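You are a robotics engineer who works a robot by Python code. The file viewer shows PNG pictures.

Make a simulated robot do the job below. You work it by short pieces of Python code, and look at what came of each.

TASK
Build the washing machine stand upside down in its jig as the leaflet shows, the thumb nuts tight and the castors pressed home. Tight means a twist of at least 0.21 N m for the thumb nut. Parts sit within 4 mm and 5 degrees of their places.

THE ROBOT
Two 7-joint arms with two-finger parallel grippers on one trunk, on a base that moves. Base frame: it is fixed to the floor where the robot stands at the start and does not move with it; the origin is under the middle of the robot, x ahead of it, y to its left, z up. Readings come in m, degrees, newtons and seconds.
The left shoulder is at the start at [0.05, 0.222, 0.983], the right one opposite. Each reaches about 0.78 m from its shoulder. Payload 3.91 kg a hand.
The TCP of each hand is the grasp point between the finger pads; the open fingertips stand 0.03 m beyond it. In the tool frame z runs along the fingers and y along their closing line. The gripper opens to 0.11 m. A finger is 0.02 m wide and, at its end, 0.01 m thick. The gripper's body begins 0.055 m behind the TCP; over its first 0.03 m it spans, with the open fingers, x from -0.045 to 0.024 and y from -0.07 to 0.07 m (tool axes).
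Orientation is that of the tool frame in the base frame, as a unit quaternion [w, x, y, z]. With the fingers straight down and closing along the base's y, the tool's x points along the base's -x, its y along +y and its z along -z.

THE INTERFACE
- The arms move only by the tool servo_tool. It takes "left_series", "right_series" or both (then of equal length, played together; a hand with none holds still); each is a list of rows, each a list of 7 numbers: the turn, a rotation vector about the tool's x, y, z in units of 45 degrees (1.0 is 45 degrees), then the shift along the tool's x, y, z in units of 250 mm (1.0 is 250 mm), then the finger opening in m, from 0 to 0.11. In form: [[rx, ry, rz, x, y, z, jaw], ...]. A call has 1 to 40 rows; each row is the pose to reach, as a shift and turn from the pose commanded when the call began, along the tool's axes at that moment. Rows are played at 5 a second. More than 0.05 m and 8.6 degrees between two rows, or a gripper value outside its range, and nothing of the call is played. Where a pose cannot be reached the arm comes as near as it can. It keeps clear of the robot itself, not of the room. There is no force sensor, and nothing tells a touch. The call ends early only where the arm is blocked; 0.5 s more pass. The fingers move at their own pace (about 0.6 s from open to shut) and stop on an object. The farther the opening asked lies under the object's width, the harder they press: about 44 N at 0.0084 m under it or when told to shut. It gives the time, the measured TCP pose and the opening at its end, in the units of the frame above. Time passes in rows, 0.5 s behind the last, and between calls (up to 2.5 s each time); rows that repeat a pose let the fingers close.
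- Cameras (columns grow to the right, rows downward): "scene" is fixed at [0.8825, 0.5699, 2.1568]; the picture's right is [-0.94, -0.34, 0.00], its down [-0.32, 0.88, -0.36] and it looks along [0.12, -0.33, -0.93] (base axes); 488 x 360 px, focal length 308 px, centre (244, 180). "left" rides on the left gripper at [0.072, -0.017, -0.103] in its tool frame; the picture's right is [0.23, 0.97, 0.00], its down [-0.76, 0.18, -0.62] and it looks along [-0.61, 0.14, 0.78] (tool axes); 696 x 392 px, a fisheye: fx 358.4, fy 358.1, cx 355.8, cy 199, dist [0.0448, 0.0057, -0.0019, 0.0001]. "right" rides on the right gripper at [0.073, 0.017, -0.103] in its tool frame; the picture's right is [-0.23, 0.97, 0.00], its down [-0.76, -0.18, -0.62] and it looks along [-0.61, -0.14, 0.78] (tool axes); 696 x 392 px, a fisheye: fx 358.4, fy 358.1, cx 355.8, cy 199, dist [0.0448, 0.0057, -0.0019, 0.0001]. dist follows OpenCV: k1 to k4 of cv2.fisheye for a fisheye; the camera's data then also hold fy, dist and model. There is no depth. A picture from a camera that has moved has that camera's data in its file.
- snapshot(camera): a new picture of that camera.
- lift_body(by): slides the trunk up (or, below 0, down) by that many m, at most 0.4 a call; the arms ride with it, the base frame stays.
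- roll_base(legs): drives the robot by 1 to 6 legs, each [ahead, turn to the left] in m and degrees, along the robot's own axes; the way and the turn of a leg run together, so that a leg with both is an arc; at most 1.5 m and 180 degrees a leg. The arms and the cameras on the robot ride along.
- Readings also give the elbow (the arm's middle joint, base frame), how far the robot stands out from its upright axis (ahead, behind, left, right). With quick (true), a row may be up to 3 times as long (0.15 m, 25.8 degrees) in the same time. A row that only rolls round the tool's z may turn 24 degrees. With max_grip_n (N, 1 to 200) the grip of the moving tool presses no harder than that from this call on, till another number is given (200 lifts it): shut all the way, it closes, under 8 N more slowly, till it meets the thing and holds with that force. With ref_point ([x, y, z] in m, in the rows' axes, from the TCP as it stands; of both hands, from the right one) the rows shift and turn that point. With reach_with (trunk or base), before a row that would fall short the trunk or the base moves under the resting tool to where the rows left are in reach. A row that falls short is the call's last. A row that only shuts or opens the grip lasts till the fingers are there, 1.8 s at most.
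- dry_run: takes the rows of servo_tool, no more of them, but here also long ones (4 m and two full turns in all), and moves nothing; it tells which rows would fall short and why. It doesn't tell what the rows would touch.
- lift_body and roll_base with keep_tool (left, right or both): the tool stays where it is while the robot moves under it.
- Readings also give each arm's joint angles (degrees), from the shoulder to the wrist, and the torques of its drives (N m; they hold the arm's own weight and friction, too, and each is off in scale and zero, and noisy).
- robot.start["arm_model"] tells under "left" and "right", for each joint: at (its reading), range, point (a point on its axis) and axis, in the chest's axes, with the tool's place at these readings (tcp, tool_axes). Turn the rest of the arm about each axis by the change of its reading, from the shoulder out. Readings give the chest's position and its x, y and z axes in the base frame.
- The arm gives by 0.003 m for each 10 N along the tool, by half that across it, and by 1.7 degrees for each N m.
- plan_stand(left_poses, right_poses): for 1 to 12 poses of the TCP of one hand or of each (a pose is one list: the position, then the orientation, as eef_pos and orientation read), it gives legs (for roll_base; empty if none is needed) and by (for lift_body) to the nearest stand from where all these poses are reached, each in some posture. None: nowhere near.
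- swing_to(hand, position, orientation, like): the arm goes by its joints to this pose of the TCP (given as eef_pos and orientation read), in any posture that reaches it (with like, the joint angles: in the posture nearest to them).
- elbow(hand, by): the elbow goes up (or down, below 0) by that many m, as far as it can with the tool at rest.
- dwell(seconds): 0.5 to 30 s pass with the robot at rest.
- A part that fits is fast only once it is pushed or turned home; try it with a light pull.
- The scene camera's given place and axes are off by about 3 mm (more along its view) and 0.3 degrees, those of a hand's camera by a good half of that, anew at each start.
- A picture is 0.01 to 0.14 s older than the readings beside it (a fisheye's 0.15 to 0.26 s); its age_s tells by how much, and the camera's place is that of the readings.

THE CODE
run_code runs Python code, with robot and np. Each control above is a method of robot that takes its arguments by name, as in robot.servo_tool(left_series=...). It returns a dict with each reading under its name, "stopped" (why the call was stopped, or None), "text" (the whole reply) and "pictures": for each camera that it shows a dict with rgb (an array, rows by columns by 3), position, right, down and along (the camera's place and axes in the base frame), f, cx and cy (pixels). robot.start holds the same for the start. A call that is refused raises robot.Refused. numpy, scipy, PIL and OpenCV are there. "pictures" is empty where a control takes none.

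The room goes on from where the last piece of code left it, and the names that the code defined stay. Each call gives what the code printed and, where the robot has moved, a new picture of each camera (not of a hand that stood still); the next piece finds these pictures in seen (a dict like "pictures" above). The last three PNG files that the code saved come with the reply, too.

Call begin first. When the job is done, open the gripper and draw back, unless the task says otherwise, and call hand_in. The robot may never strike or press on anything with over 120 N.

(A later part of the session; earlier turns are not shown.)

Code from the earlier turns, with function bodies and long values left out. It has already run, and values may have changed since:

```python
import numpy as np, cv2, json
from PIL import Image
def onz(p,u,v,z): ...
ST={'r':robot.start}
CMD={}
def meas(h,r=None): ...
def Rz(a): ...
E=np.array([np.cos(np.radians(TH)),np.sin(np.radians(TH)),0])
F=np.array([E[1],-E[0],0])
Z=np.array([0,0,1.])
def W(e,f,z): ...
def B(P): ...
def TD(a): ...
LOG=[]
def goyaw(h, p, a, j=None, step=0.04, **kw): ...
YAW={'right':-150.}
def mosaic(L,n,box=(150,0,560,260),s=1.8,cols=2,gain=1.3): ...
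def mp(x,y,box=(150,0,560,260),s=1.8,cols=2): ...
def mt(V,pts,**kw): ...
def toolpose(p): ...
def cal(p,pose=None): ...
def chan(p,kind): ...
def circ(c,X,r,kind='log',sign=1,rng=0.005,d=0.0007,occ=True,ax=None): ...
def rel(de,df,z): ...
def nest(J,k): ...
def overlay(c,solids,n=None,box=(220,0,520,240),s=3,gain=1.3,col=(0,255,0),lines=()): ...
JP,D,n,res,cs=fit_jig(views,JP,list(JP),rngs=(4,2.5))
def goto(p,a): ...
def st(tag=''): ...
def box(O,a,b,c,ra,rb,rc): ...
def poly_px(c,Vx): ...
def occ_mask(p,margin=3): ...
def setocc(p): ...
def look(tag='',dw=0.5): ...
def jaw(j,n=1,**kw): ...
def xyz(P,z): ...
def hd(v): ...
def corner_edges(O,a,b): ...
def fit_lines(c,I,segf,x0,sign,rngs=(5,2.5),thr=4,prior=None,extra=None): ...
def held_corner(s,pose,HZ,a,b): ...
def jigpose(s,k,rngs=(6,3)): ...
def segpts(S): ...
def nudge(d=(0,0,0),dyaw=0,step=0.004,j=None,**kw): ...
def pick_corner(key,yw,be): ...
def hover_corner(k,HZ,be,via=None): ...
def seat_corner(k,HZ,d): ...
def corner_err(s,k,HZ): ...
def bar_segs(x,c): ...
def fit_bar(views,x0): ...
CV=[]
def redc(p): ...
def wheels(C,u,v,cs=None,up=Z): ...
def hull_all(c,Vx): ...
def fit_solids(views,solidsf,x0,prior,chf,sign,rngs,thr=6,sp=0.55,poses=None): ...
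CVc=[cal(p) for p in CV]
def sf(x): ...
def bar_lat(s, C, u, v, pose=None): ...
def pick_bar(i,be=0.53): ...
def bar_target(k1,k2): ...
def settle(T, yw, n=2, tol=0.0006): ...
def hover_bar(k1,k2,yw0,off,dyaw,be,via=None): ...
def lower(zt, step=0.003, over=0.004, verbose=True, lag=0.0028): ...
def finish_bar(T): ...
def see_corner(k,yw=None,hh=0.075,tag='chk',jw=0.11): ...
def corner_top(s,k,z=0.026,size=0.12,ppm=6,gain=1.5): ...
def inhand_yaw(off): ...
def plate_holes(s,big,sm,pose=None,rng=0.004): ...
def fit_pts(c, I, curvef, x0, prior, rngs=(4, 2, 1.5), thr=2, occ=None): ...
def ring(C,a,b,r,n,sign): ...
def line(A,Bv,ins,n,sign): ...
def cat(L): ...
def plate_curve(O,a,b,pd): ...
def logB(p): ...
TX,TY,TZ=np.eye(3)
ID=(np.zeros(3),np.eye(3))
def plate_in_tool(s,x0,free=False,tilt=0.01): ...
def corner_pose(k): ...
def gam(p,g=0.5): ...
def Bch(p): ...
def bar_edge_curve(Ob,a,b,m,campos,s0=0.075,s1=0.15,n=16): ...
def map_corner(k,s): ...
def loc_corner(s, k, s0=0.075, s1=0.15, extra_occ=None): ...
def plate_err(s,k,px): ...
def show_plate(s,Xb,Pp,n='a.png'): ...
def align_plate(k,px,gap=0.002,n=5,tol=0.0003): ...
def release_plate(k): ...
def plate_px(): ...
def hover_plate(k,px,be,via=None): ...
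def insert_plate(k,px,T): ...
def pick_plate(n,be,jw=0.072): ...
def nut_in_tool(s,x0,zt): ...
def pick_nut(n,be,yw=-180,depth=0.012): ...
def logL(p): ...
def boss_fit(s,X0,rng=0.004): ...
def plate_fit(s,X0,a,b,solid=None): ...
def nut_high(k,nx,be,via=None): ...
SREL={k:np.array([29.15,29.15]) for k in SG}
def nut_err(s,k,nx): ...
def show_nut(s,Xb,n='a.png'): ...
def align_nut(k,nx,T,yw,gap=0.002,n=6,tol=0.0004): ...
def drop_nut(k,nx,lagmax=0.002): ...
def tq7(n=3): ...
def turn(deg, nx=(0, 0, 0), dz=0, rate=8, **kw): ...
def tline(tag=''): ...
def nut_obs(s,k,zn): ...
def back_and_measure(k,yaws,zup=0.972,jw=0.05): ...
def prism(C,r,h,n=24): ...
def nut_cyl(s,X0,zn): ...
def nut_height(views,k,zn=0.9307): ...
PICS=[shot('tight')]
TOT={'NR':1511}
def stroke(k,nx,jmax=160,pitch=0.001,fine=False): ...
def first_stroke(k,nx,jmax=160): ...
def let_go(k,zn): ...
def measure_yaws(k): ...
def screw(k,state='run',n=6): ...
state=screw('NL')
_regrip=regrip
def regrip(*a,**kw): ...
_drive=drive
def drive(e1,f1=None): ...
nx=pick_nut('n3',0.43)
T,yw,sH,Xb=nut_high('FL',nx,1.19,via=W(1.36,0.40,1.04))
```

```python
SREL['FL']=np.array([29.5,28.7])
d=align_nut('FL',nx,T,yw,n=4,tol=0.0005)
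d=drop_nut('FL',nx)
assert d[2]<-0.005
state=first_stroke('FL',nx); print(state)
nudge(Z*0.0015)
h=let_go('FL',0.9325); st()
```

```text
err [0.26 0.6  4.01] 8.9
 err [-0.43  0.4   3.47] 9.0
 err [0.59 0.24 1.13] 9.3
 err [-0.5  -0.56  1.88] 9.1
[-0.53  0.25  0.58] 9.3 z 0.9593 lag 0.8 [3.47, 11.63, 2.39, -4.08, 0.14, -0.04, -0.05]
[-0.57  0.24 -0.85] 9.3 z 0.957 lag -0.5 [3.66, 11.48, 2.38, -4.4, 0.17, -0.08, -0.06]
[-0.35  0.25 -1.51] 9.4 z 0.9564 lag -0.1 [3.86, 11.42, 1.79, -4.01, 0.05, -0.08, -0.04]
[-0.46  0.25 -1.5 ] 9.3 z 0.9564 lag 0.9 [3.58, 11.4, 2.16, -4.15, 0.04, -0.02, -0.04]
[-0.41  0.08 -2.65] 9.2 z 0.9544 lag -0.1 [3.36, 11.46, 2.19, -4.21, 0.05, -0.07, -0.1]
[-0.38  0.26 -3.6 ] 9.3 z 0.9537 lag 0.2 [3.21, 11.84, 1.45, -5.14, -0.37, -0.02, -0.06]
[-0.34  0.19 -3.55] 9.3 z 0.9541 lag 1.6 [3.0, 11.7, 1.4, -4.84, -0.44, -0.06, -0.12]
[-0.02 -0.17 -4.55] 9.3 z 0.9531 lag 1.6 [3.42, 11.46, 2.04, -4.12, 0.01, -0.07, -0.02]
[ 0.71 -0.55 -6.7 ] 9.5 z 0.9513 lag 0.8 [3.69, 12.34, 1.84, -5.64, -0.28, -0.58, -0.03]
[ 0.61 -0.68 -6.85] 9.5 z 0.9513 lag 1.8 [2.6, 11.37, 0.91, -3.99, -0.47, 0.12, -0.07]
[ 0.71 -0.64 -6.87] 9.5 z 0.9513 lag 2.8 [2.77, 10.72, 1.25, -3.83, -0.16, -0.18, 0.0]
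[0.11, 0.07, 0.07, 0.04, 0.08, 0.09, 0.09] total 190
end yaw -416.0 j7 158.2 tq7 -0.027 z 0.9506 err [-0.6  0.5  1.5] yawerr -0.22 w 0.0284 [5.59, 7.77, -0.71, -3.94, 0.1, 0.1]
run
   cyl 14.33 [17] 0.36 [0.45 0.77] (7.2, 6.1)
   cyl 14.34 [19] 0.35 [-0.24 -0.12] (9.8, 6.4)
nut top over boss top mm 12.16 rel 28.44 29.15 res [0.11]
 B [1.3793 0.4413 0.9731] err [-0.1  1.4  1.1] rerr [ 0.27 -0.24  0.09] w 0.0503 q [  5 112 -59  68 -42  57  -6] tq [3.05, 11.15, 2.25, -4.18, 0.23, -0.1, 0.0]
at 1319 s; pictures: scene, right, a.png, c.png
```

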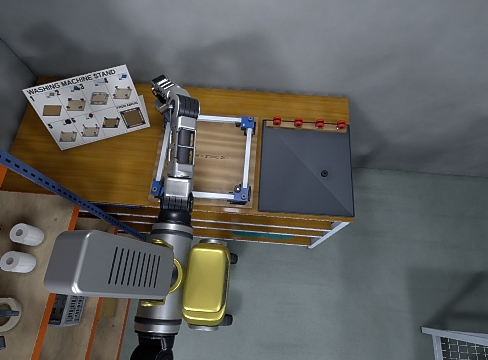

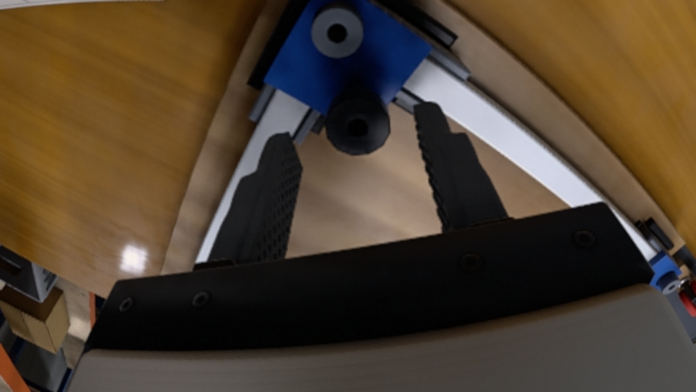

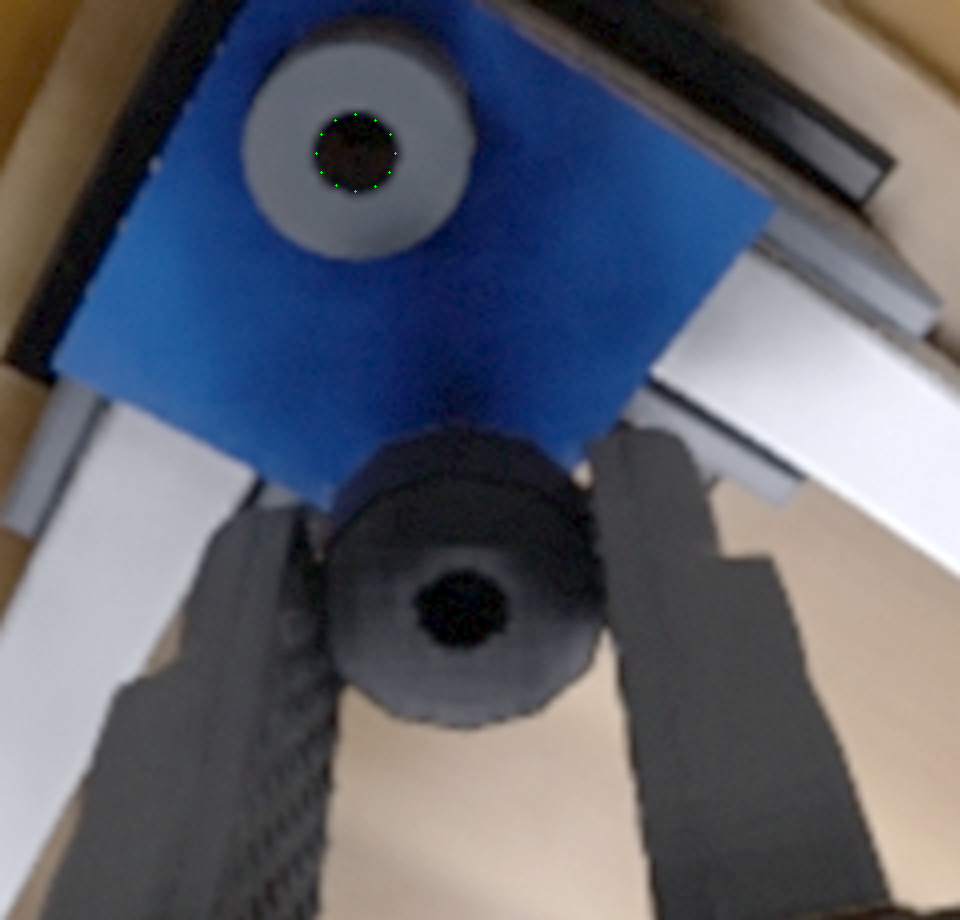

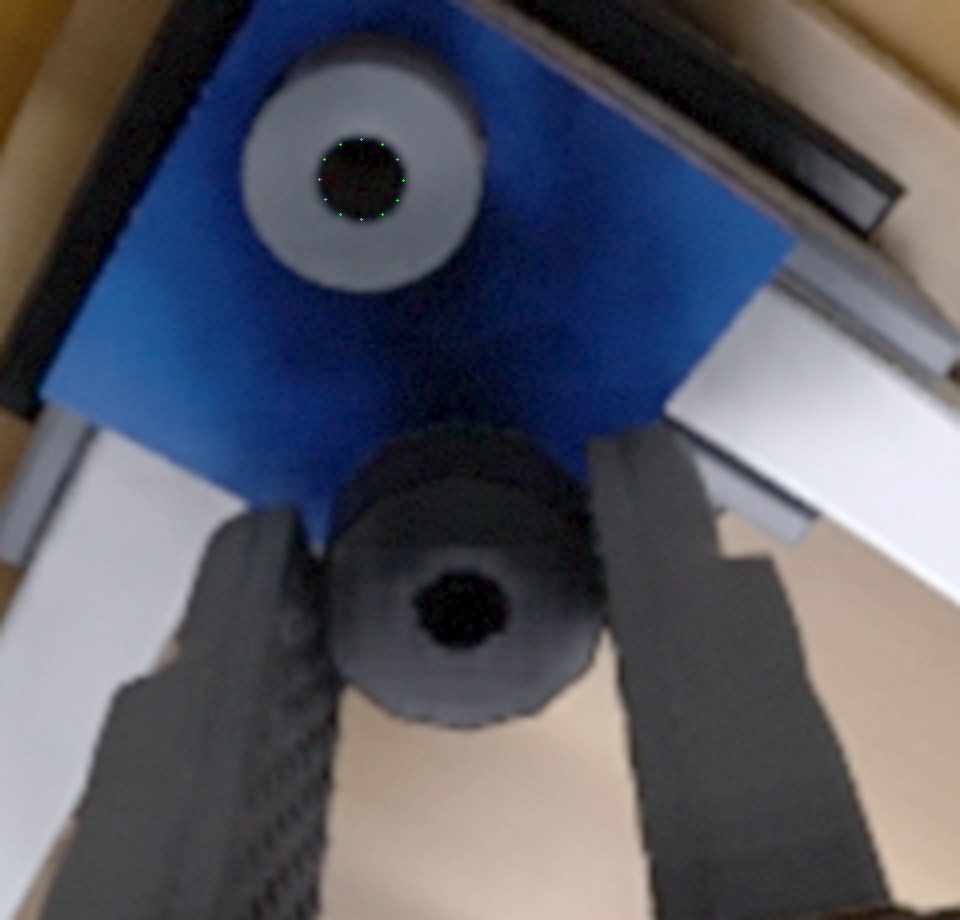

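```python
state=screw('FL'); print(state); st()
Image.fromarray(corner_top(LOG[-1],'FL',z=0.034,size=0.11)).save('c.png')
```

```text
regrip off [ 0.2 -0.3 -0.8]
 in tool [ 0.98 -0.09 19.18  4.39] w 0.0294
[0.12, 0.09, 0.07, 0.08, 0.05, -0.08, -0.08, 0.03, 0.09, 0.1, -0.01, 0.08] total 530
end yaw -411.1 j7 158.2 tq7 -0.027 z 0.9524 err [ 0.1 -0.3  1.2] yawerr 0.21 w 0.0294 [5.94, 10.18, -0.15, -6.21, 0.16, -0.14]
   cyl 14.19 [17] 0.35 [0.16 0.6 ] (7.1, 5.6)
   cyl 14.15 [18] 0.27 [-0.13 -0.11] (9.9, 6.2)
nut top over boss top mm 10.31 rel 28.4 29.21 res [0.03]
 regrip off [-0.7 -0.7 -0. ]
 in tool [-0.29 -0.05 21.07  4.4 ] w 0.0274
[0.0, 0.08, 0.01, 0.08, 0.07, 0.1, 0.11, 0.1, 0.06, 0.11, 0.06, 0.08] total 866
end yaw -405.9 j7 158.9 tq7 -0.02 z 0.9516 err [-0.1 -0.9 -1. ] yawerr -0.21 w 0.0274 [6.23, 10.4, 1.48, -4.84, 0.87, -0.19]
   cyl 14.29 [19] 0.31 [0.27 0.62] (7.3, 5.5)
   cyl 14.27 [20] 0.44 [-0.01 -0.11] (9.8, 5.8)
nut top over boss top mm 9.25 rel 28.92 28.87 res [0.02]
 regrip off [ 0.2  0.2 -0.2]
 in tool [ 0.03 -0.05 21.58  4.5 ] w 0.0292
[0.06, 0.1, -0.1, 0.03, 0.05, 0.06, 0.13, 0.1, 0.05, 0.11, 0.09, 0.04] total 1199
end yaw -400.7 j7 159.1 tq7 -0.063 z 0.9519 err [-0.4 -0.1 -0.7] yawerr 0.23 w 0.0292 [6.01, 11.94, 1.17, -5.92, 0.18, -0.21]
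   cyl 14.14 [17] 0.42 [0.4  0.65] (6.9, 5.3)
   cyl 14.33 [21] 0.51 [-0.04 -0.08] (9.9, 5.8)
nut top over boss top mm 8.13 rel 28.83 28.92 res [0.06]
 regrip off [ 0.1  1.1 -0.1]
 in tool [ 0.13 -0.07 22.63  4.37] w 0.0276
[-0.04, -0.04, 0.07, 0.11, 0.14, 0.12, 0.15, 0.27, 'fine', 0.19, 0.22, 0.27, 0.27, 0.31, 0.31, 0.31, 0.38, 0.38, 0.47] total 1499
tight yaw -366.8 j7 132.5 tq7 0.247 z 0.9529 err [ 0.2 -0.2 -1. ] yawerr -0.0 w 0.0272 [5.24, 13.3, 3.25, -4.9, 0.76, -0.31]
   cyl 14.01 [17] 0.3 [0.72 0.88] (7.2, 4.5)
   cyl 14.08 [21] 0.42 [-0.11 -0.24] (9.8, 6.0)
nut top over boss top mm 7.46 rel 28.71 28.89 res [0.05]
tight
 B [1.3804 0.4392 0.9715] err [ 1.  -0.7 -0.5] rerr [0.   0.   0.09] w 0.0499 q [ 22 109 -65  68 -54  61   0] tq [2.74, 10.82, 2.98, -3.44, 0.13, -0.06, -0.04]
at 1449 s; pictures: scene, c.png
```

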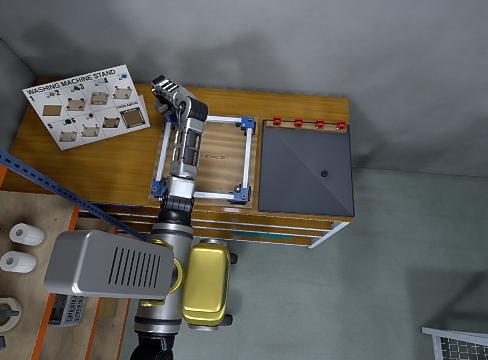

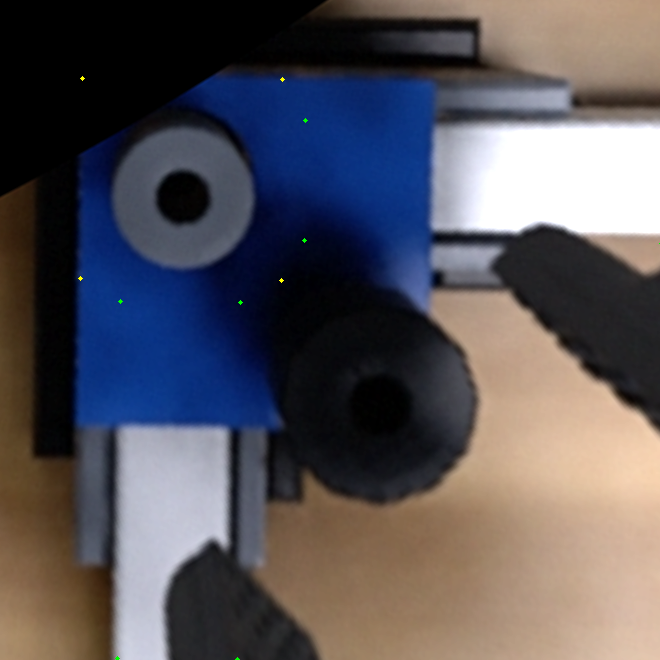

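```python
goyaw('right',xyz(CMD['right'][0],1.02),-225); goyaw('right',rel(0.22,0.27,1.03),-180)
nx=pick_nut('n4',0.43)
T,yw,sH,Xb=nut_high('FR',nx,0.86,via=W(1.06,0.40,1.04))
```

```text
base [ 0.415 -0.282 14.2  ]
 B [0.6767 0.2348 0.9105] err [-1.3  0.5 -1.5] rerr [ 0.02 -0.11 -0.02] w 0.0416 q [  1 108 -41 106 -81  48   4] tq [6.32, 8.97, 3.4, -0.62, 0.15, -0.08, -0.05]
nut [-0.2 -0.2  0. ] 7.115968227386475
 d [-0.3 -0.3 -4.3] 7.2
 d [-1.4  1.1  0.7] 7.3
 d [ 0.5 -0.7  0.7] 7.3
 d [-0.9  0.  -1.1] 7.1
 B [0.6778 0.2334 0.8936] err [-0.6 -0.6 -0.5] rerr [ 0.    0.   -0.02] w 0.0288 q [  0 104 -40 105 -84  48   5] tq [6.08, 9.05, 3.56, -0.34, 0.14, -0.07, -0.09]
 B [0.6793 0.2329 1.0314] err [ 0.9 -1.1  1.4] rerr [ 0.    0.   -0.02] w 0.0288 q [ 13 123 -40 111 -65  59  -4] tq [4.43, 7.46, 3.6, -2.13, 0.09, -0.12, -0.03]
in tool [-0.84 -0.32 18.71  4.47] (24, 0.18070848036803408)
in tool [-0.77 -0.29 18.71  4.52] (24, 0.11498203026019485)
contact TCP [1.0563 0.4379 0.9584] -315.5199194327705
base [ 0.864 -0.266 14.   ]
 B [1.0573 0.4384 1.0151] err [1.  0.6 0.1] rerr [-0.17 -0.19  0.03] w 0.0288 q [  5 116 -53  69 -44  62  87] tq [4.62, 11.6, 2.37, -4.02, 0.13, -0.09, -0.05]
boss [ 0.8 -0.8 46.6] 9.979909896850586
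at 1477 s; pictures: scene, right, left, b.png, a.png
```

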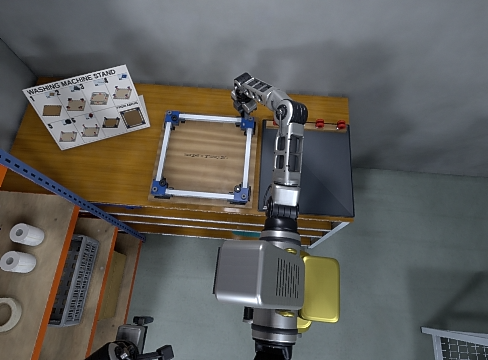

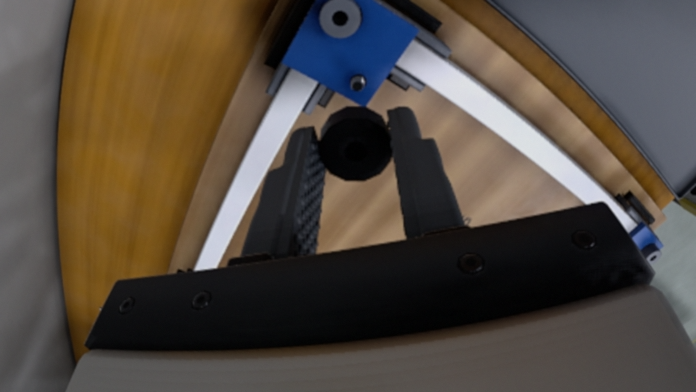

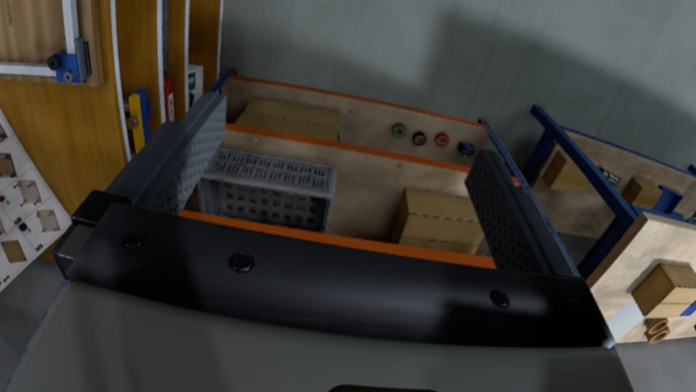

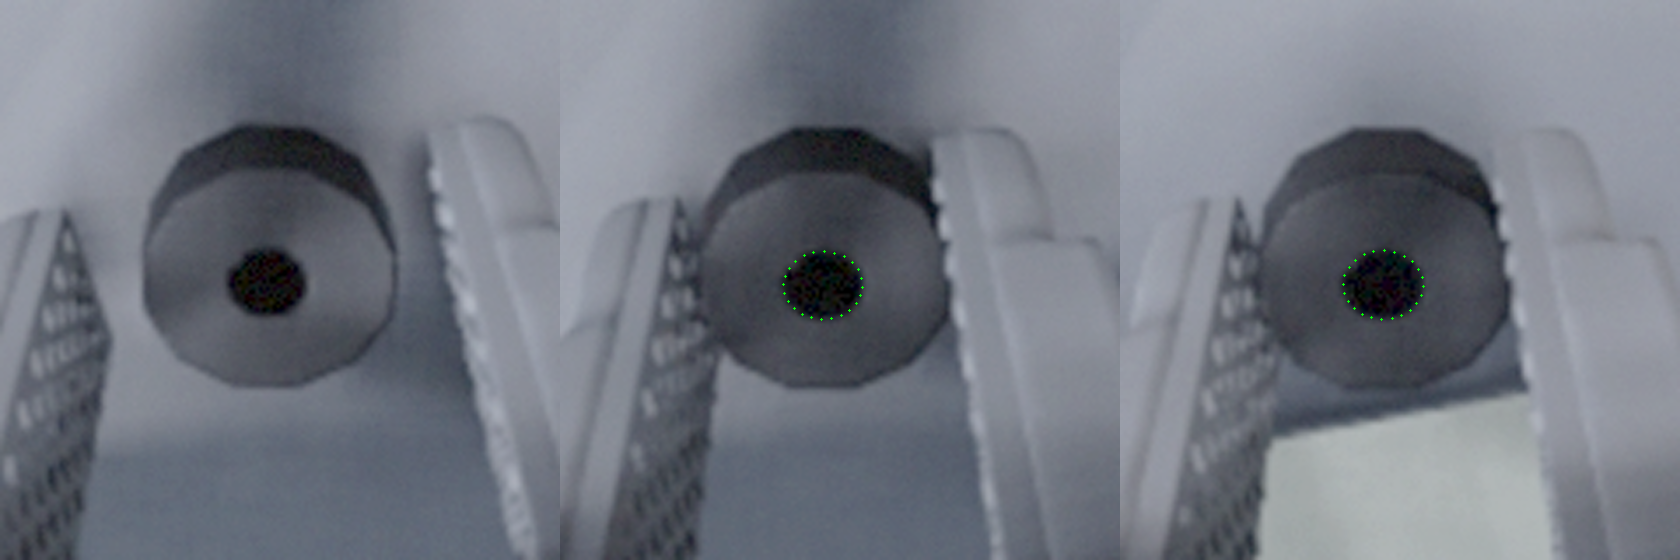

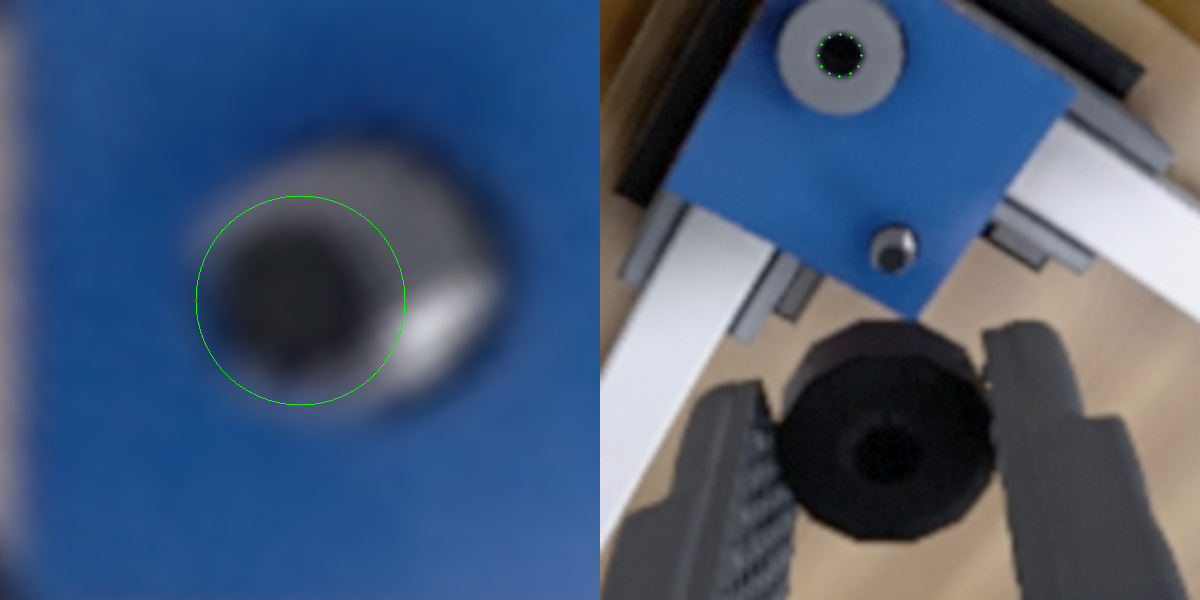

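```python
SREL['FR']=np.array([29.25,29.0])
d=align_nut('FR',nx,T,yw,n=4,tol=0.0005)
d=drop_nut('FR',nx)
assert d[2]<-0.005
lag=meas('right')[0][2]-CMD['right'][0][2]; nudge(Z*(lag+0.001),max_grip_n=18)
turn(-150,nx*[1,.5,1]); tline('back')
nudge(-Z*0.0032); tline('push')
state=first_stroke('FR',nx); print(state)
nudge(Z*0.0015)
h=let_go('FR',0.9325); st()
```

```text
err [0.02 0.64 2.25] 9.8
 err [ 0.   -0.37  1.26] 9.8
[-1.01 -0.28  0.41] 9.6 z 0.9589 lag -1.3 [4.24, 11.53, 2.4, -3.83, 0.09, -0.04, -0.06]
[-1.2  -0.26  0.06] 9.6 z 0.9582 lag -1.0 [4.39, 11.9, 2.49, -3.78, 0.14, -0.06, -0.06]
[-1.04 -0.19 -0.93] 9.7 z 0.9579 lag -0.3 [4.29, 11.32, 2.31, -3.59, 0.12, 0.03, -0.05]
[-0.88 -0.24 -2.01] 9.7 z 0.9578 lag 0.6 [2.86, 10.81, 1.5, -3.8, -0.3, 0.43, -0.07]
[-1.02 -0.04 -1.75] 9.8 z 0.9565 lag 0.3 [3.64, 11.05, 2.26, -3.95, -0.06, 0.18, -0.07]
[-1.08 -0.03 -3.54] 9.8 z 0.955 lag -0.2 [3.53, 11.22, 1.55, -3.75, -0.31, 0.45, -0.04]
[-0.3   0.01 -5.67] 9.9 z 0.953 lag -1.2 [3.71, 11.23, 2.41, -3.66, 0.1, 0.07, -0.06]
[-0.01  0.31 -6.36] 9.8 z 0.9527 lag -0.5 [3.75, 11.38, 2.4, -2.87, 0.31, 0.0, -0.05]
[-0.03  0.3  -6.36] 9.8 z 0.9526 lag 0.4 [4.33, 10.96, 2.21, -3.13, 0.27, 0.14, -0.02]
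[-0.01  0.3  -6.4 ] 9.8 z 0.9526 lag 1.4 [3.62, 10.26, 1.64, -2.56, 0.25, 0.23, -0.03]
[ 0.05  0.26 -6.54] 9.8 z 0.9525 lag 2.3 [3.24, 9.29, 1.78, -2.3, 0.19, 0.2, -0.02]
back yaw -165.5 j7 -58.2 tq7 -0.163 z 0.954 err [-1.4 -0.2  0.6] yawerr 0.26 w 0.0283 [4.33, 9.72, 3.38, -1.48, 0.89, 0.01]
push yaw -165.5 j7 -58.3 tq7 -0.133 z 0.954 err [-1.4 -0.2  3.8] yawerr 0.26 w 0.0283 [3.38, 8.37, 2.85, -0.92, 0.73, -0.18]
[0.07, 0.09, 0.07, 0.06, 0.07, 0.11, 0.07, 0.12] total 228
end yaw -393.0 j7 157.9 tq7 0.01 z 0.9525 err [2.2 1.9 0.7] yawerr 0.34 w 0.0284 [2.84, 9.95, -0.06, -2.88, -0.33, 1.47]
run
   cyl 14.05 [17] 0.27 [ 0.03 -0.01] (10.1, 5.1)
   cyl 14.26 [18] 0.34 [-0.09  0.37] (8.5, 5.8)
nut top over boss top mm 10.9 rel 28.94 28.68 res [0.11]
 B [1.0568 0.4374 0.9729] err [-0.4  0.1  0.9] rerr [-0.25 -0.05 -0.22] w 0.0502 q [ 26 107 -63  69 -61  64 -86] tq [2.84, 9.91, 3.14, -2.91, 0.17, -0.07, 0.03]
at 1518 s; pictures: scene, right, a.png, c.png
```

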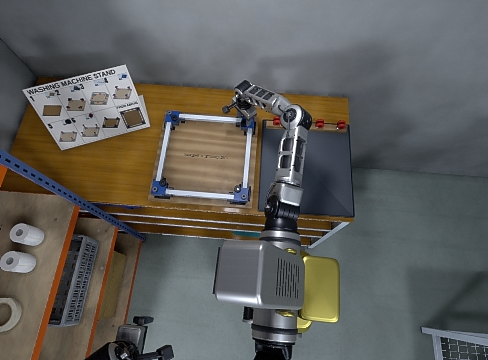

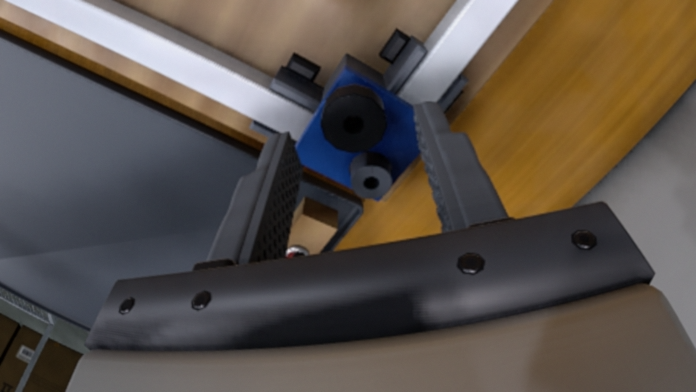

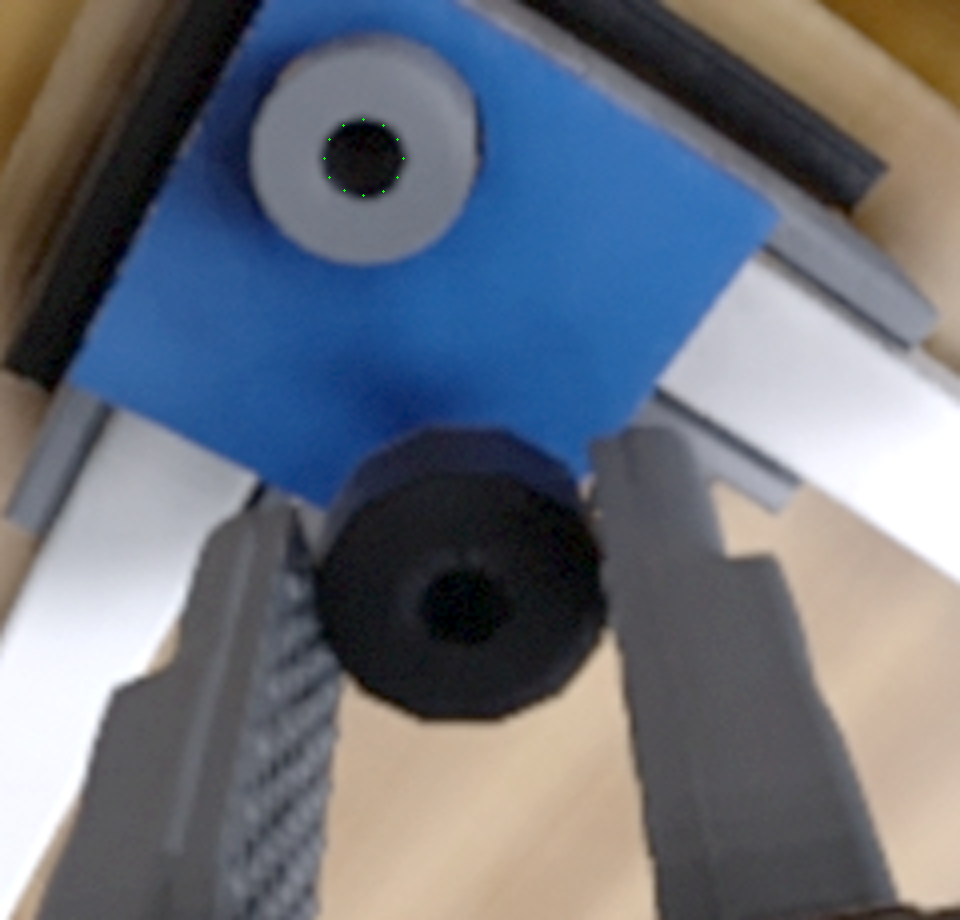

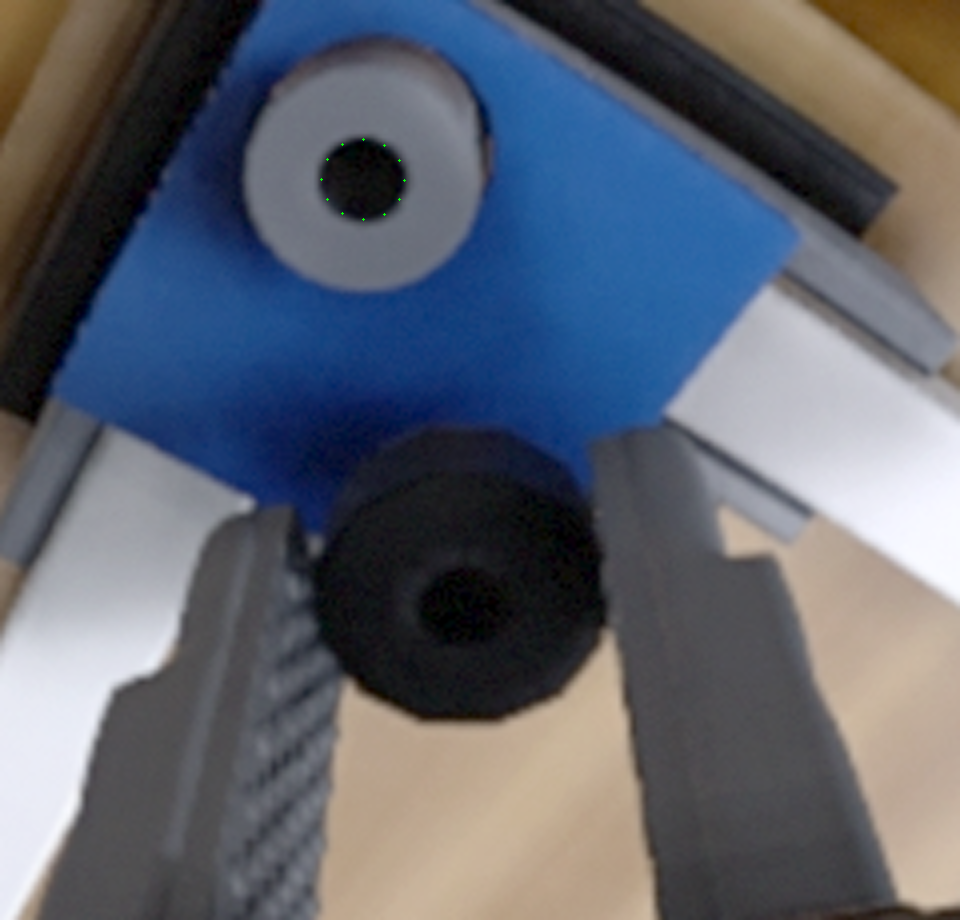

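```python
state=screw('FR'); print(state); st()
Image.fromarray(corner_top(LOG[-2],'FR',z=0.034,size=0.11)).save('c.png')
```

```text
regrip off [-0.6  0.3 -0.5]
 in tool [-8.800e-01 -1.000e-02  1.955e+01  4.370e+00] w 0.0278
[0.08, -0.08, 0.09, 0.08, 0.08, 0.02, -0.1, 0.11, 0.02, 0.11, 0.1] total 554
end yaw -388.9 j7 158.1 tq7 -0.037 z 0.9516 err [-0.9 -0.2  0.2] yawerr 0.06 w 0.0274 [4.4, 12.4, 1.45, -5.41, -0.37, 0.3]
   cyl 14.25 [18] 0.39 [-0.14  0.2 ] (10.0, 4.9)
   cyl 14.45 [16] 0.42 [0.13 0.2 ] (8.7, 5.6)
nut top over boss top mm 9.43 rel 29.24 28.74 res [0.06]
 regrip off [-0.1 -0.2  0. ]
 in tool [ 0.43 -0.22 20.96  4.44] w 0.0286
[-0.01, 0.08, 0.09, 0.12, 0.06, 0.11, 0.09, 0.04, 0.11, 0.12, 0.13] total 880
end yaw -387.1 j7 158.5 tq7 -0.03 z 0.9502 err [ 1.5 -0.4 -1.7] yawerr 0.21 w 0.0286 [4.63, 12.19, 2.54, -4.12, 0.21, 0.24]
   cyl 14.27 [17] 0.17 [-0.21  0.1 ] (10.0, 5.4)
   cyl 14.63 [17] 0.14 [0.47 0.  ] (8.9, 6.0)
nut top over boss top mm 7.66 rel 29.13 28.67 res [0.15]
 regrip off [-0.3 -0.1  0. ]
 in tool [ 1.300e-01 -2.000e-02  2.189e+01  4.310e+00] w 0.0294
[0.1, 0.08, 0.13, 0.09, 0.03, 0.08, 0.06, 0.04, 0.02, 0.06, 0.05] total 1205
end yaw -386.4 j7 159.4 tq7 -0.053 z 0.9522 err [0.2 0.6 0.3] yawerr -0.13 w 0.0294 [3.9, 10.03, 1.88, -2.83, 0.08, 0.23]
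   cyl 14.18 [17] 0.19 [-0.01 -0.09] (10.1, 7.1)
   cyl 14.52 [17] 0.13 [0.45 0.1 ] (8.9, 5.9)
nut top over boss top mm 6.84 rel 29.38 28.45 res [0.14]
 regrip off [ 0.4 -0.  -0.1]
 in tool [1.130e+00 2.000e-02 2.257e+01 4.240e+00] w 0.0283
[0.11, -0.1, 0.06, 0.06, 0.13, 0.13, 0.2, 0.23, 'fine', 0.23, 0.23, 0.18, 0.24, 0.29, 0.27, 0.32, 0.33, 0.38, 0.3, 0.39, 0.44, 0.5] total 1523
tight yaw -379.0 j7 154.1 tq7 0.31 z 0.9522 err [ 0.4  0.  -0.8] yawerr 0.04 w 0.0283 [4.93, 11.02, 3.78, -2.82, 0.82, -0.65]
   cyl 13.93 [18] 0.23 [-0.16 -0.21] (9.9, 5.6)
   cyl 14.22 [17] 0.25 [-0.08  0.36] (8.7, 5.8)
nut top over boss top mm 6.65 rel 29.48 28.43 res [0.15]
tight
 B [1.0587 0.4362 0.9713] err [ 1.5 -1.2 -0.7] rerr [-0.19  0.17 -0.07] w 0.0506 q [ 35 105 -67  68 -65  67 -85] tq [2.98, 8.78, 3.84, -2.2, 0.19, -0.1, -0.05]
at 1643 s; pictures: scene, c.png
```

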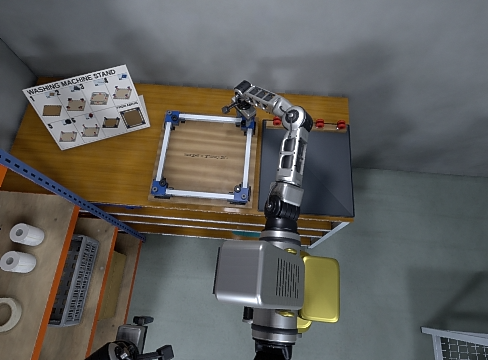

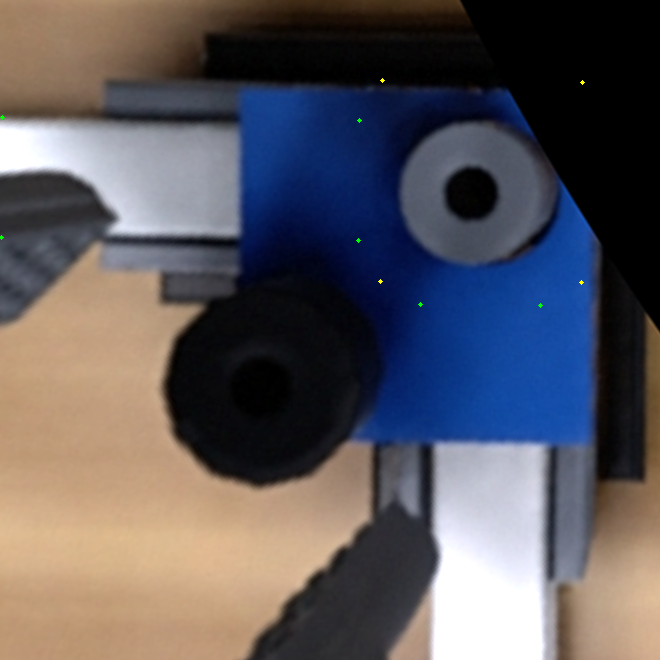

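```python
for (x,y) in ((1203,472),(1105,95)):
    i,u,v=mp(x,y,box=(240,10,500,230),s=3)
    print([B(onz(CVc[i],u,v,z)).round(4)[:2] for z in (0.878,0.882)])
print(mt(CVc,[(128,325),(1203,472)],box=(240,10,500,230),s=3))
CW={1:W(0.9026,0.4713,0.9043),2:W(0.8026,0.4713,0.9043),3:W(0.7026,0.4713,0.9043),4:W(0.6029,0.4715,0.9043)}
def fit_castor(views,C0,prior=(4,4,0.3,3)):
    f=lambda x: wheels(C0+W(*x[:3])/1000,Rz(x[3])@E,Rz(x[3])@F)
    x,n,res,cs=fit_solids(views,f,[0,0,0,0],np.array(prior,float),redc,-1,(7,3,2),sp=0.001 if len(views)==1 else 0.55)
    return C0+W(*x[:3])/1000,x[3],n,res
goyaw('right',xyz(CMD['right'][0],1.02),-180); drive(0.72)
goto(xyz(CW[1]+E*0.008,1.02),-180); jaw(0.046)
goyaw('right',xyz(CW[1]+E*0.008,0.967),-180,step=0.02); s=look('cast1'); st()
C,th,n,res=fit_castor([s],CW[1]); print(B(C).round(4),th,n,res)
overlay(gam(cal(s),0.7),wheels(C,Rz(th)@E,Rz(th)@F),'a.png',box=(260,10,460,200),s=5,gain=1)
```

```text
[array([0.6095, 0.4725]), array([0.6121, 0.4727])]
[array([0.7117, 0.471 ]), array([0.7126, 0.4713])]
(array([0.6114, 0.4718, 0.8788]), [1.4, 1.4])
base [ 0.717 -0.275 14.7  ]
 B [0.9102 0.4699 0.966 ] err [-0.4 -1.4 -1. ] rerr [ 0.24 -0.08 -0.13] w 0.0466 q [  2 103 -48  53 -48  65 -54] tq [4.89, 12.21, 2.3, -3.79, 0.18, -0.06, -0.06]
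[0.9029 0.47   0.9036] 0.34073414431793697 [46] 0.22301765421456954
at 1651 s; pictures: scene, right, left, a.png
```

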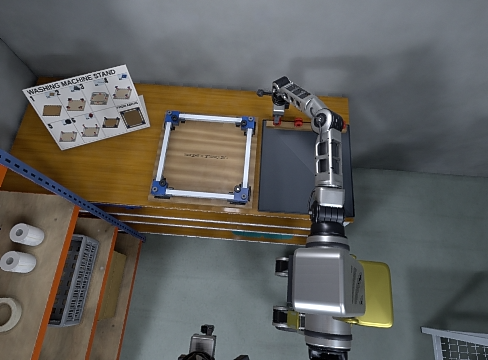

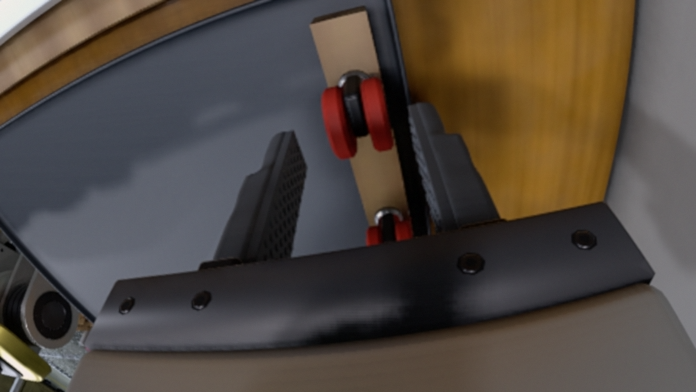

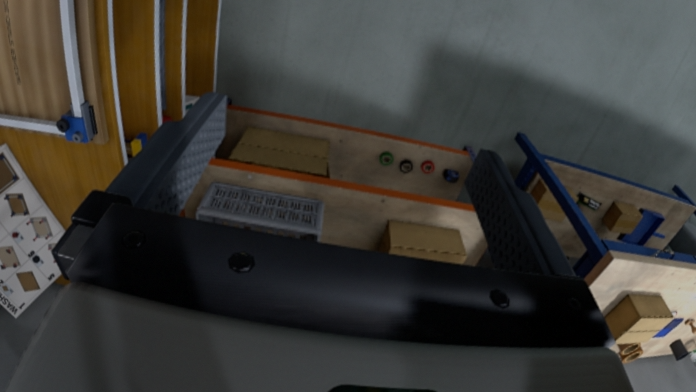

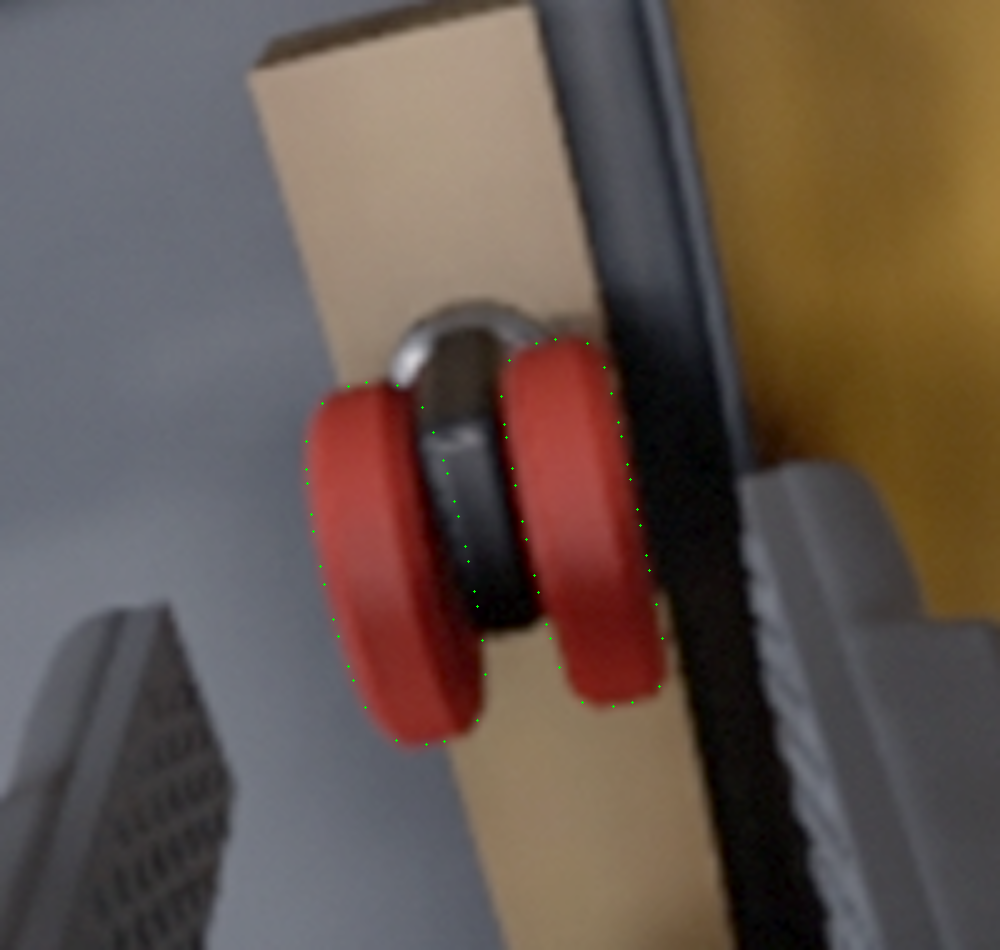

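```python
def castor_in_tool(s,x0,prior=(3,1,0.5,1.5)):
    def f(x):
        R=Rz(x[3]); return wheels(x[:3]/1000,R@TX,R@TY,up=-TZ)
    x,n,res,cs=fit_solids([s],f,x0,np.array(prior,float),redc,-1,(5,2.5,1.5),sp=0.001,poses=[ID])
    return x,n,res,f(x)
def grab_castor(C,th):
    G=C+E*0.007+Z*0.019; nudge(G+Z*0.012-toolpose(LOG[-1])[0],th-(YAW['right']+180),step=0.008)
    for i in range(4):
        s1=look(); C2,th2,n,res=fit_castor([s1],xyz(C,0.9043),prior=(3,3,0.05,1)); t=toolpose(s1)[0]; d=xyz(C2+E*0.007,0.9233)-t; print(' d',(B(d)*1000).round(1),round(th2,2),n,round(res,2))
        if (abs(d@F)<0.0005 and abs(d@E)<0.0015 and abs(d[2])<0.0015) or i==3: break
        nudge(d*(1 if i==0 else 0.7),step=0.006)
    jaw(0.0,max_grip_n=200); s2=look(); st(); t2,R2=toolpose(s2)
    assert 0.026<ST['r']['right_width']<0.032
    PK=[s1,s2]
    for i in range(3):
        nudge(Z*0.01,step=0.003); st(); PK.append(look())
    goyaw('right',xyz(CMD['right'][0],1.0),YAW['right'],step=0.02); PK.append(look()); st()
    x0=np.r_[R2.T@(xyz(C2,0.9043)-t2)*1000,0]
    for s in (s2,PK[-1]):
        x,n,res,S=castor_in_tool(s,x0); print('in tool',x.round(2),n,round(res,2))
    mosaic([gam(p,0.7) for p in PK],'b.png',box=(270,10,450,220),s=2.6,cols=3,gain=1)
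    return x,PK
cx,PK=grab_castor(C,th)
```

```text
d [ -0.2  -0.2 -13.1] 0.38 [42] 0.25
 d [0.9 0.4 1.2] 0.35 [43] 0.28
 B [0.9085 0.4709 0.922 ] err [-1.4  0.1 -0.5] rerr [ 0.14 -0.21 -0.02] w 0.0287 q [  0  97 -46  50 -52  62 -54] tq [4.26, 12.32, 2.44, -3.44, 0.22, -0.08, -0.05]
 B [0.9086 0.4708 0.9328] err [-1.3  0.1  0.3] rerr [ 0.14 -0.21 -0.02] w 0.0287 q [  0  98 -47  50 -50  63 -55] tq [4.76, 12.56, 2.4, -3.65, 0.2, 0.03, -0.12]
 B [0.9093 0.4715 0.9399] err [-0.6  0.8 -2.6] rerr [ 0.26 -0.2  -0.02] w 0.0287 q [  1 100 -47  51 -50  63 -55] tq [4.62, 12.66, 2.71, -3.49, 0.03, 0.04, 0.0]
 B [0.91   0.4712 0.9526] err [0.1 0.4 0.1] rerr [ 0.14 -0.21 -0.02] w 0.0287 q [  1 101 -48  52 -49  64 -55] tq [4.7, 12.24, 2.38, -3.89, 0.25, 0.02, -0.1]
 B [0.9071 0.4699 1.0003] err [-2.8 -0.8  0.3] rerr [ 0.14 -0.21 -0.02] w 0.0287 q [  2 108 -50  55 -44  66 -56] tq [3.88, 11.79, 2.37, -4.61, 0.13, -0.11, -0.07]
in tool [-5.96 -0.3  17.84 -0.23] [24] 0.15
in tool [-5.91 -0.26 17.75 -0.42] [22] 0.15
at 1662 s; pictures: scene, right, b.png
```

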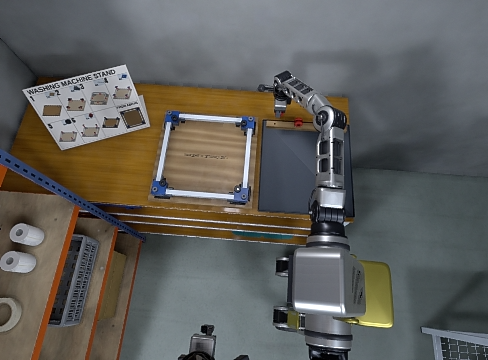

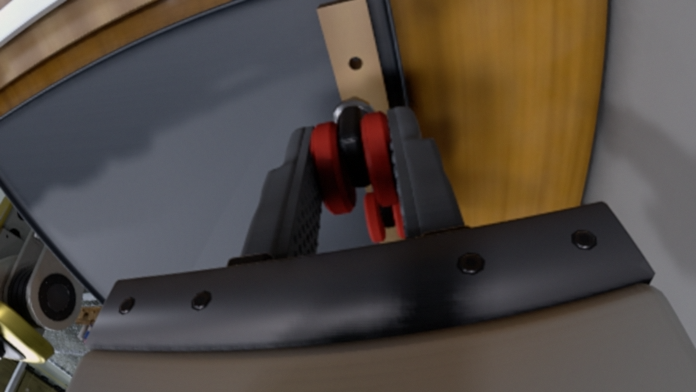

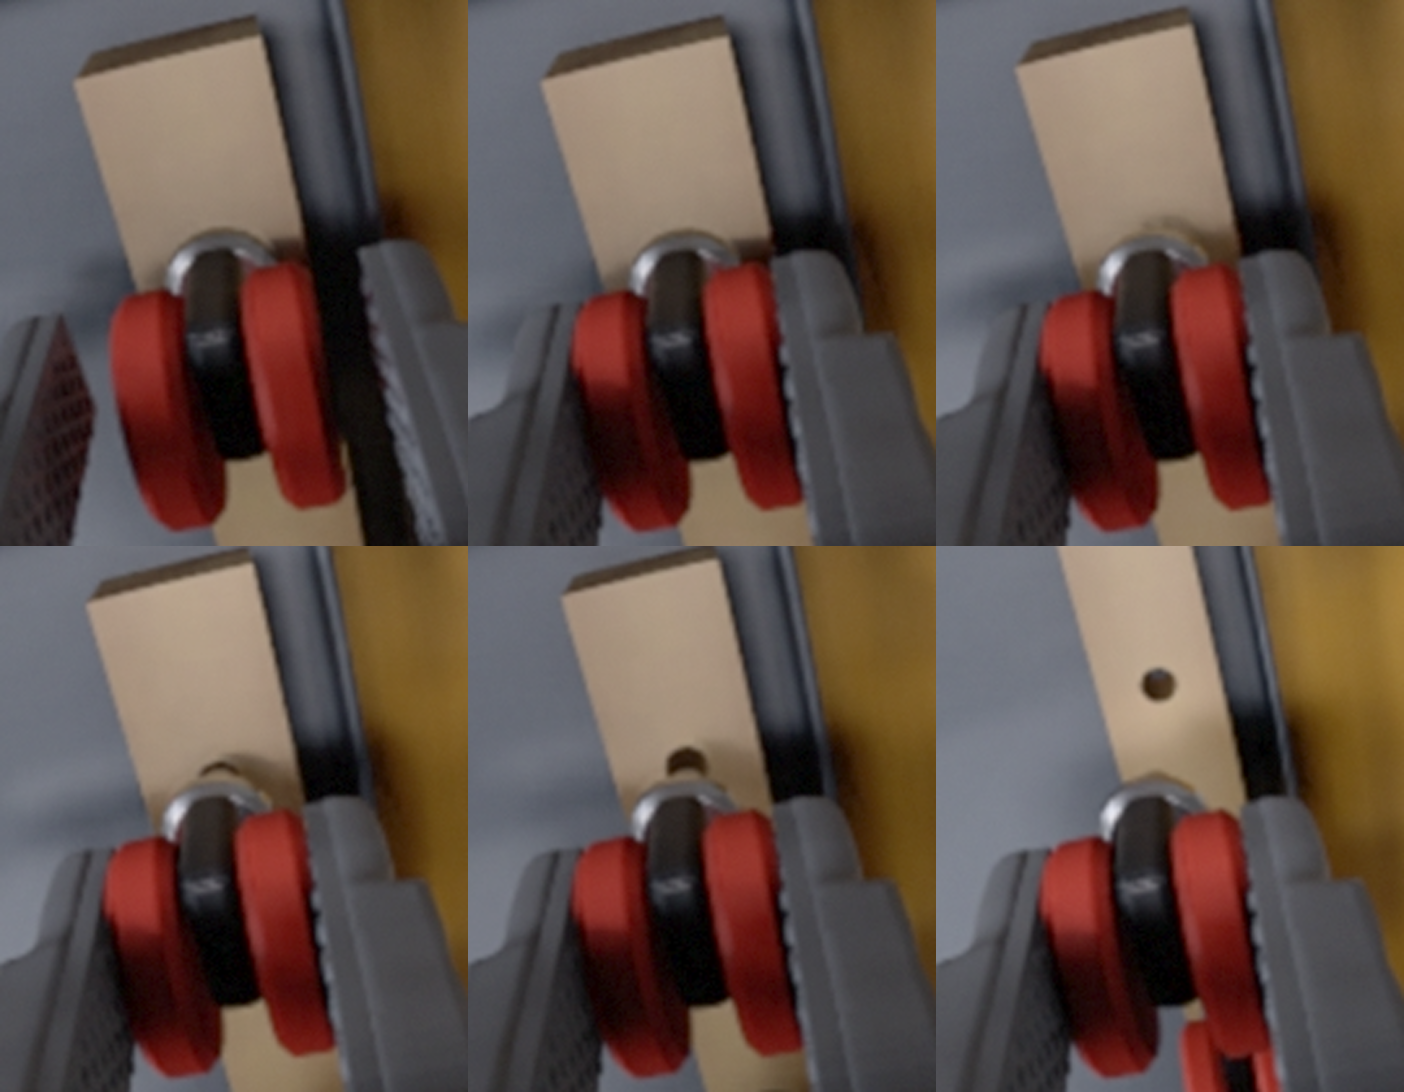

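```python
kw=dict(box=(270,10,450,220),s=2.6,cols=3); PKc=[cal(p) for p in PK]
print('rack corner',mt(PKc,[(76,81),(543,82),(1017,70),(88,603),(562,598)],**kw),mt(PKc,[(262,35),(728,35),(1193,25),(254,563),(720,558)],**kw))
CVr=[cal(p) for p in CV]
def rack_fit(p,z):
    c=cal(p)
    def cf(x):
        C=W(0.9563,0.471,z)+W(x[0],x[1],0)/1000; w=x[2]/1000
        return cat([line(C-F*w,C+F*w,C-E*0.02,12,-1),line(C-F*w,C-F*w-E*0.03,C-E*0.015,10,-1)])
    return fit_pts(c,p['rgb'][...,0].astype(np.float32),cf,[0,0,12.5],np.array([6,4,.01]),rngs=(10,4,2),thr=5)
for z in (0.875,0.877,0.879):
    s=PK[-1]; setocc(s); o=circ(cal(s),W(0.912,0.471,z),0.004,occ=False,rng=0.006)
    f1=rack_fit(PK[1],z); f2=rack_fit(s,z); t2,R2=toolpose(PK[1])
    hole=o[0]+W(*(f1[0]-f2[0])[:2],0)/1000
    print(z,B(o[0]).round(4),f1,f2,'stem in tool',(R2.T@(hole-t2)*1000).round(2))
def collar(s,z):
    c=cal(s,ID); th=np.radians(np.linspace(-75,75,24))[:,None]
    def cf(x):
        C=np.array([x[0],x[1],z])/1000; U=np.cos(th)*TX+np.sin(th)*TY
        return C+U*x[2]/1000,-np.sin(th)*TX+np.cos(th)*TY,np.tile(C,(24,1)),np.full(24,1)
    return fit_pts(c,chan(s,'red')+0.7*s['rgb'][...,1]-0.7*s['rgb'][...,2],cf,[3,0,10],np.array([3,1,2]),rngs=(5,2,1.5),thr=2)
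for s in PK[1:]: print(collar(s,45))
```

```text
rack corner (array([0.9495, 0.4552, 0.8745]), [0.4, 0.3, 0.8, 1.0, 0.5]) (array([0.9545, 0.4861, 0.8992]), [0.3, 0.2, 0.7, 0.5, 0.3])
0.875 [0.9098 0.4712 0.875 ] (array([-2.31968097e-04, -3.35178295e+00,  1.25000161e+01]), 8, 0.07085601665500782) (array([ 1.84813663e-05, -2.74763769e+00,  1.25000142e+01]), 8, 0.09277061381685532) stem in tool [ 1.39  0.16 47.02]
0.877 [0.9104 0.4713 0.877 ] (array([-6.39854804e-04, -2.91912558e+00,  1.25000147e+01]), 8, 0.08489736844969072) (array([ 2.74748521e-05, -2.47404132e+00,  1.25000132e+01]), 8, 0.06151125720339797) stem in tool [ 1.99  0.41 45.02]
0.879 [0.911  0.4715 0.879 ] (array([-5.22030923e-04, -2.49406391e+00,  1.25000132e+01]), 8, 0.07449675865515944) (array([ 1.75706194e-05, -2.20025744e+00,  1.25000120e+01]), 8, 0.030142391631173104) stem in tool [ 2.58  0.76 43.02]
(array([ 0.32100559, -0.59084369, 10.02113531]), 23, 0.12722605343704924)
(array([-0.16615225, -0.66233061, 10.34004864]), 23, 0.13808564904144827)
(array([ 0.01998623, -0.6124604 , 10.14824941]), 23, 0.0876754282134292)
(array([ 0.10818341, -0.49623678, 10.28958487]), 23, 0.4915726479513651)
(array([-0.16327678,  0.05203136, 10.12469157]), 11, 0.21294718444357041)
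at 1662 s; pictures: none, as the robot has not moved
```

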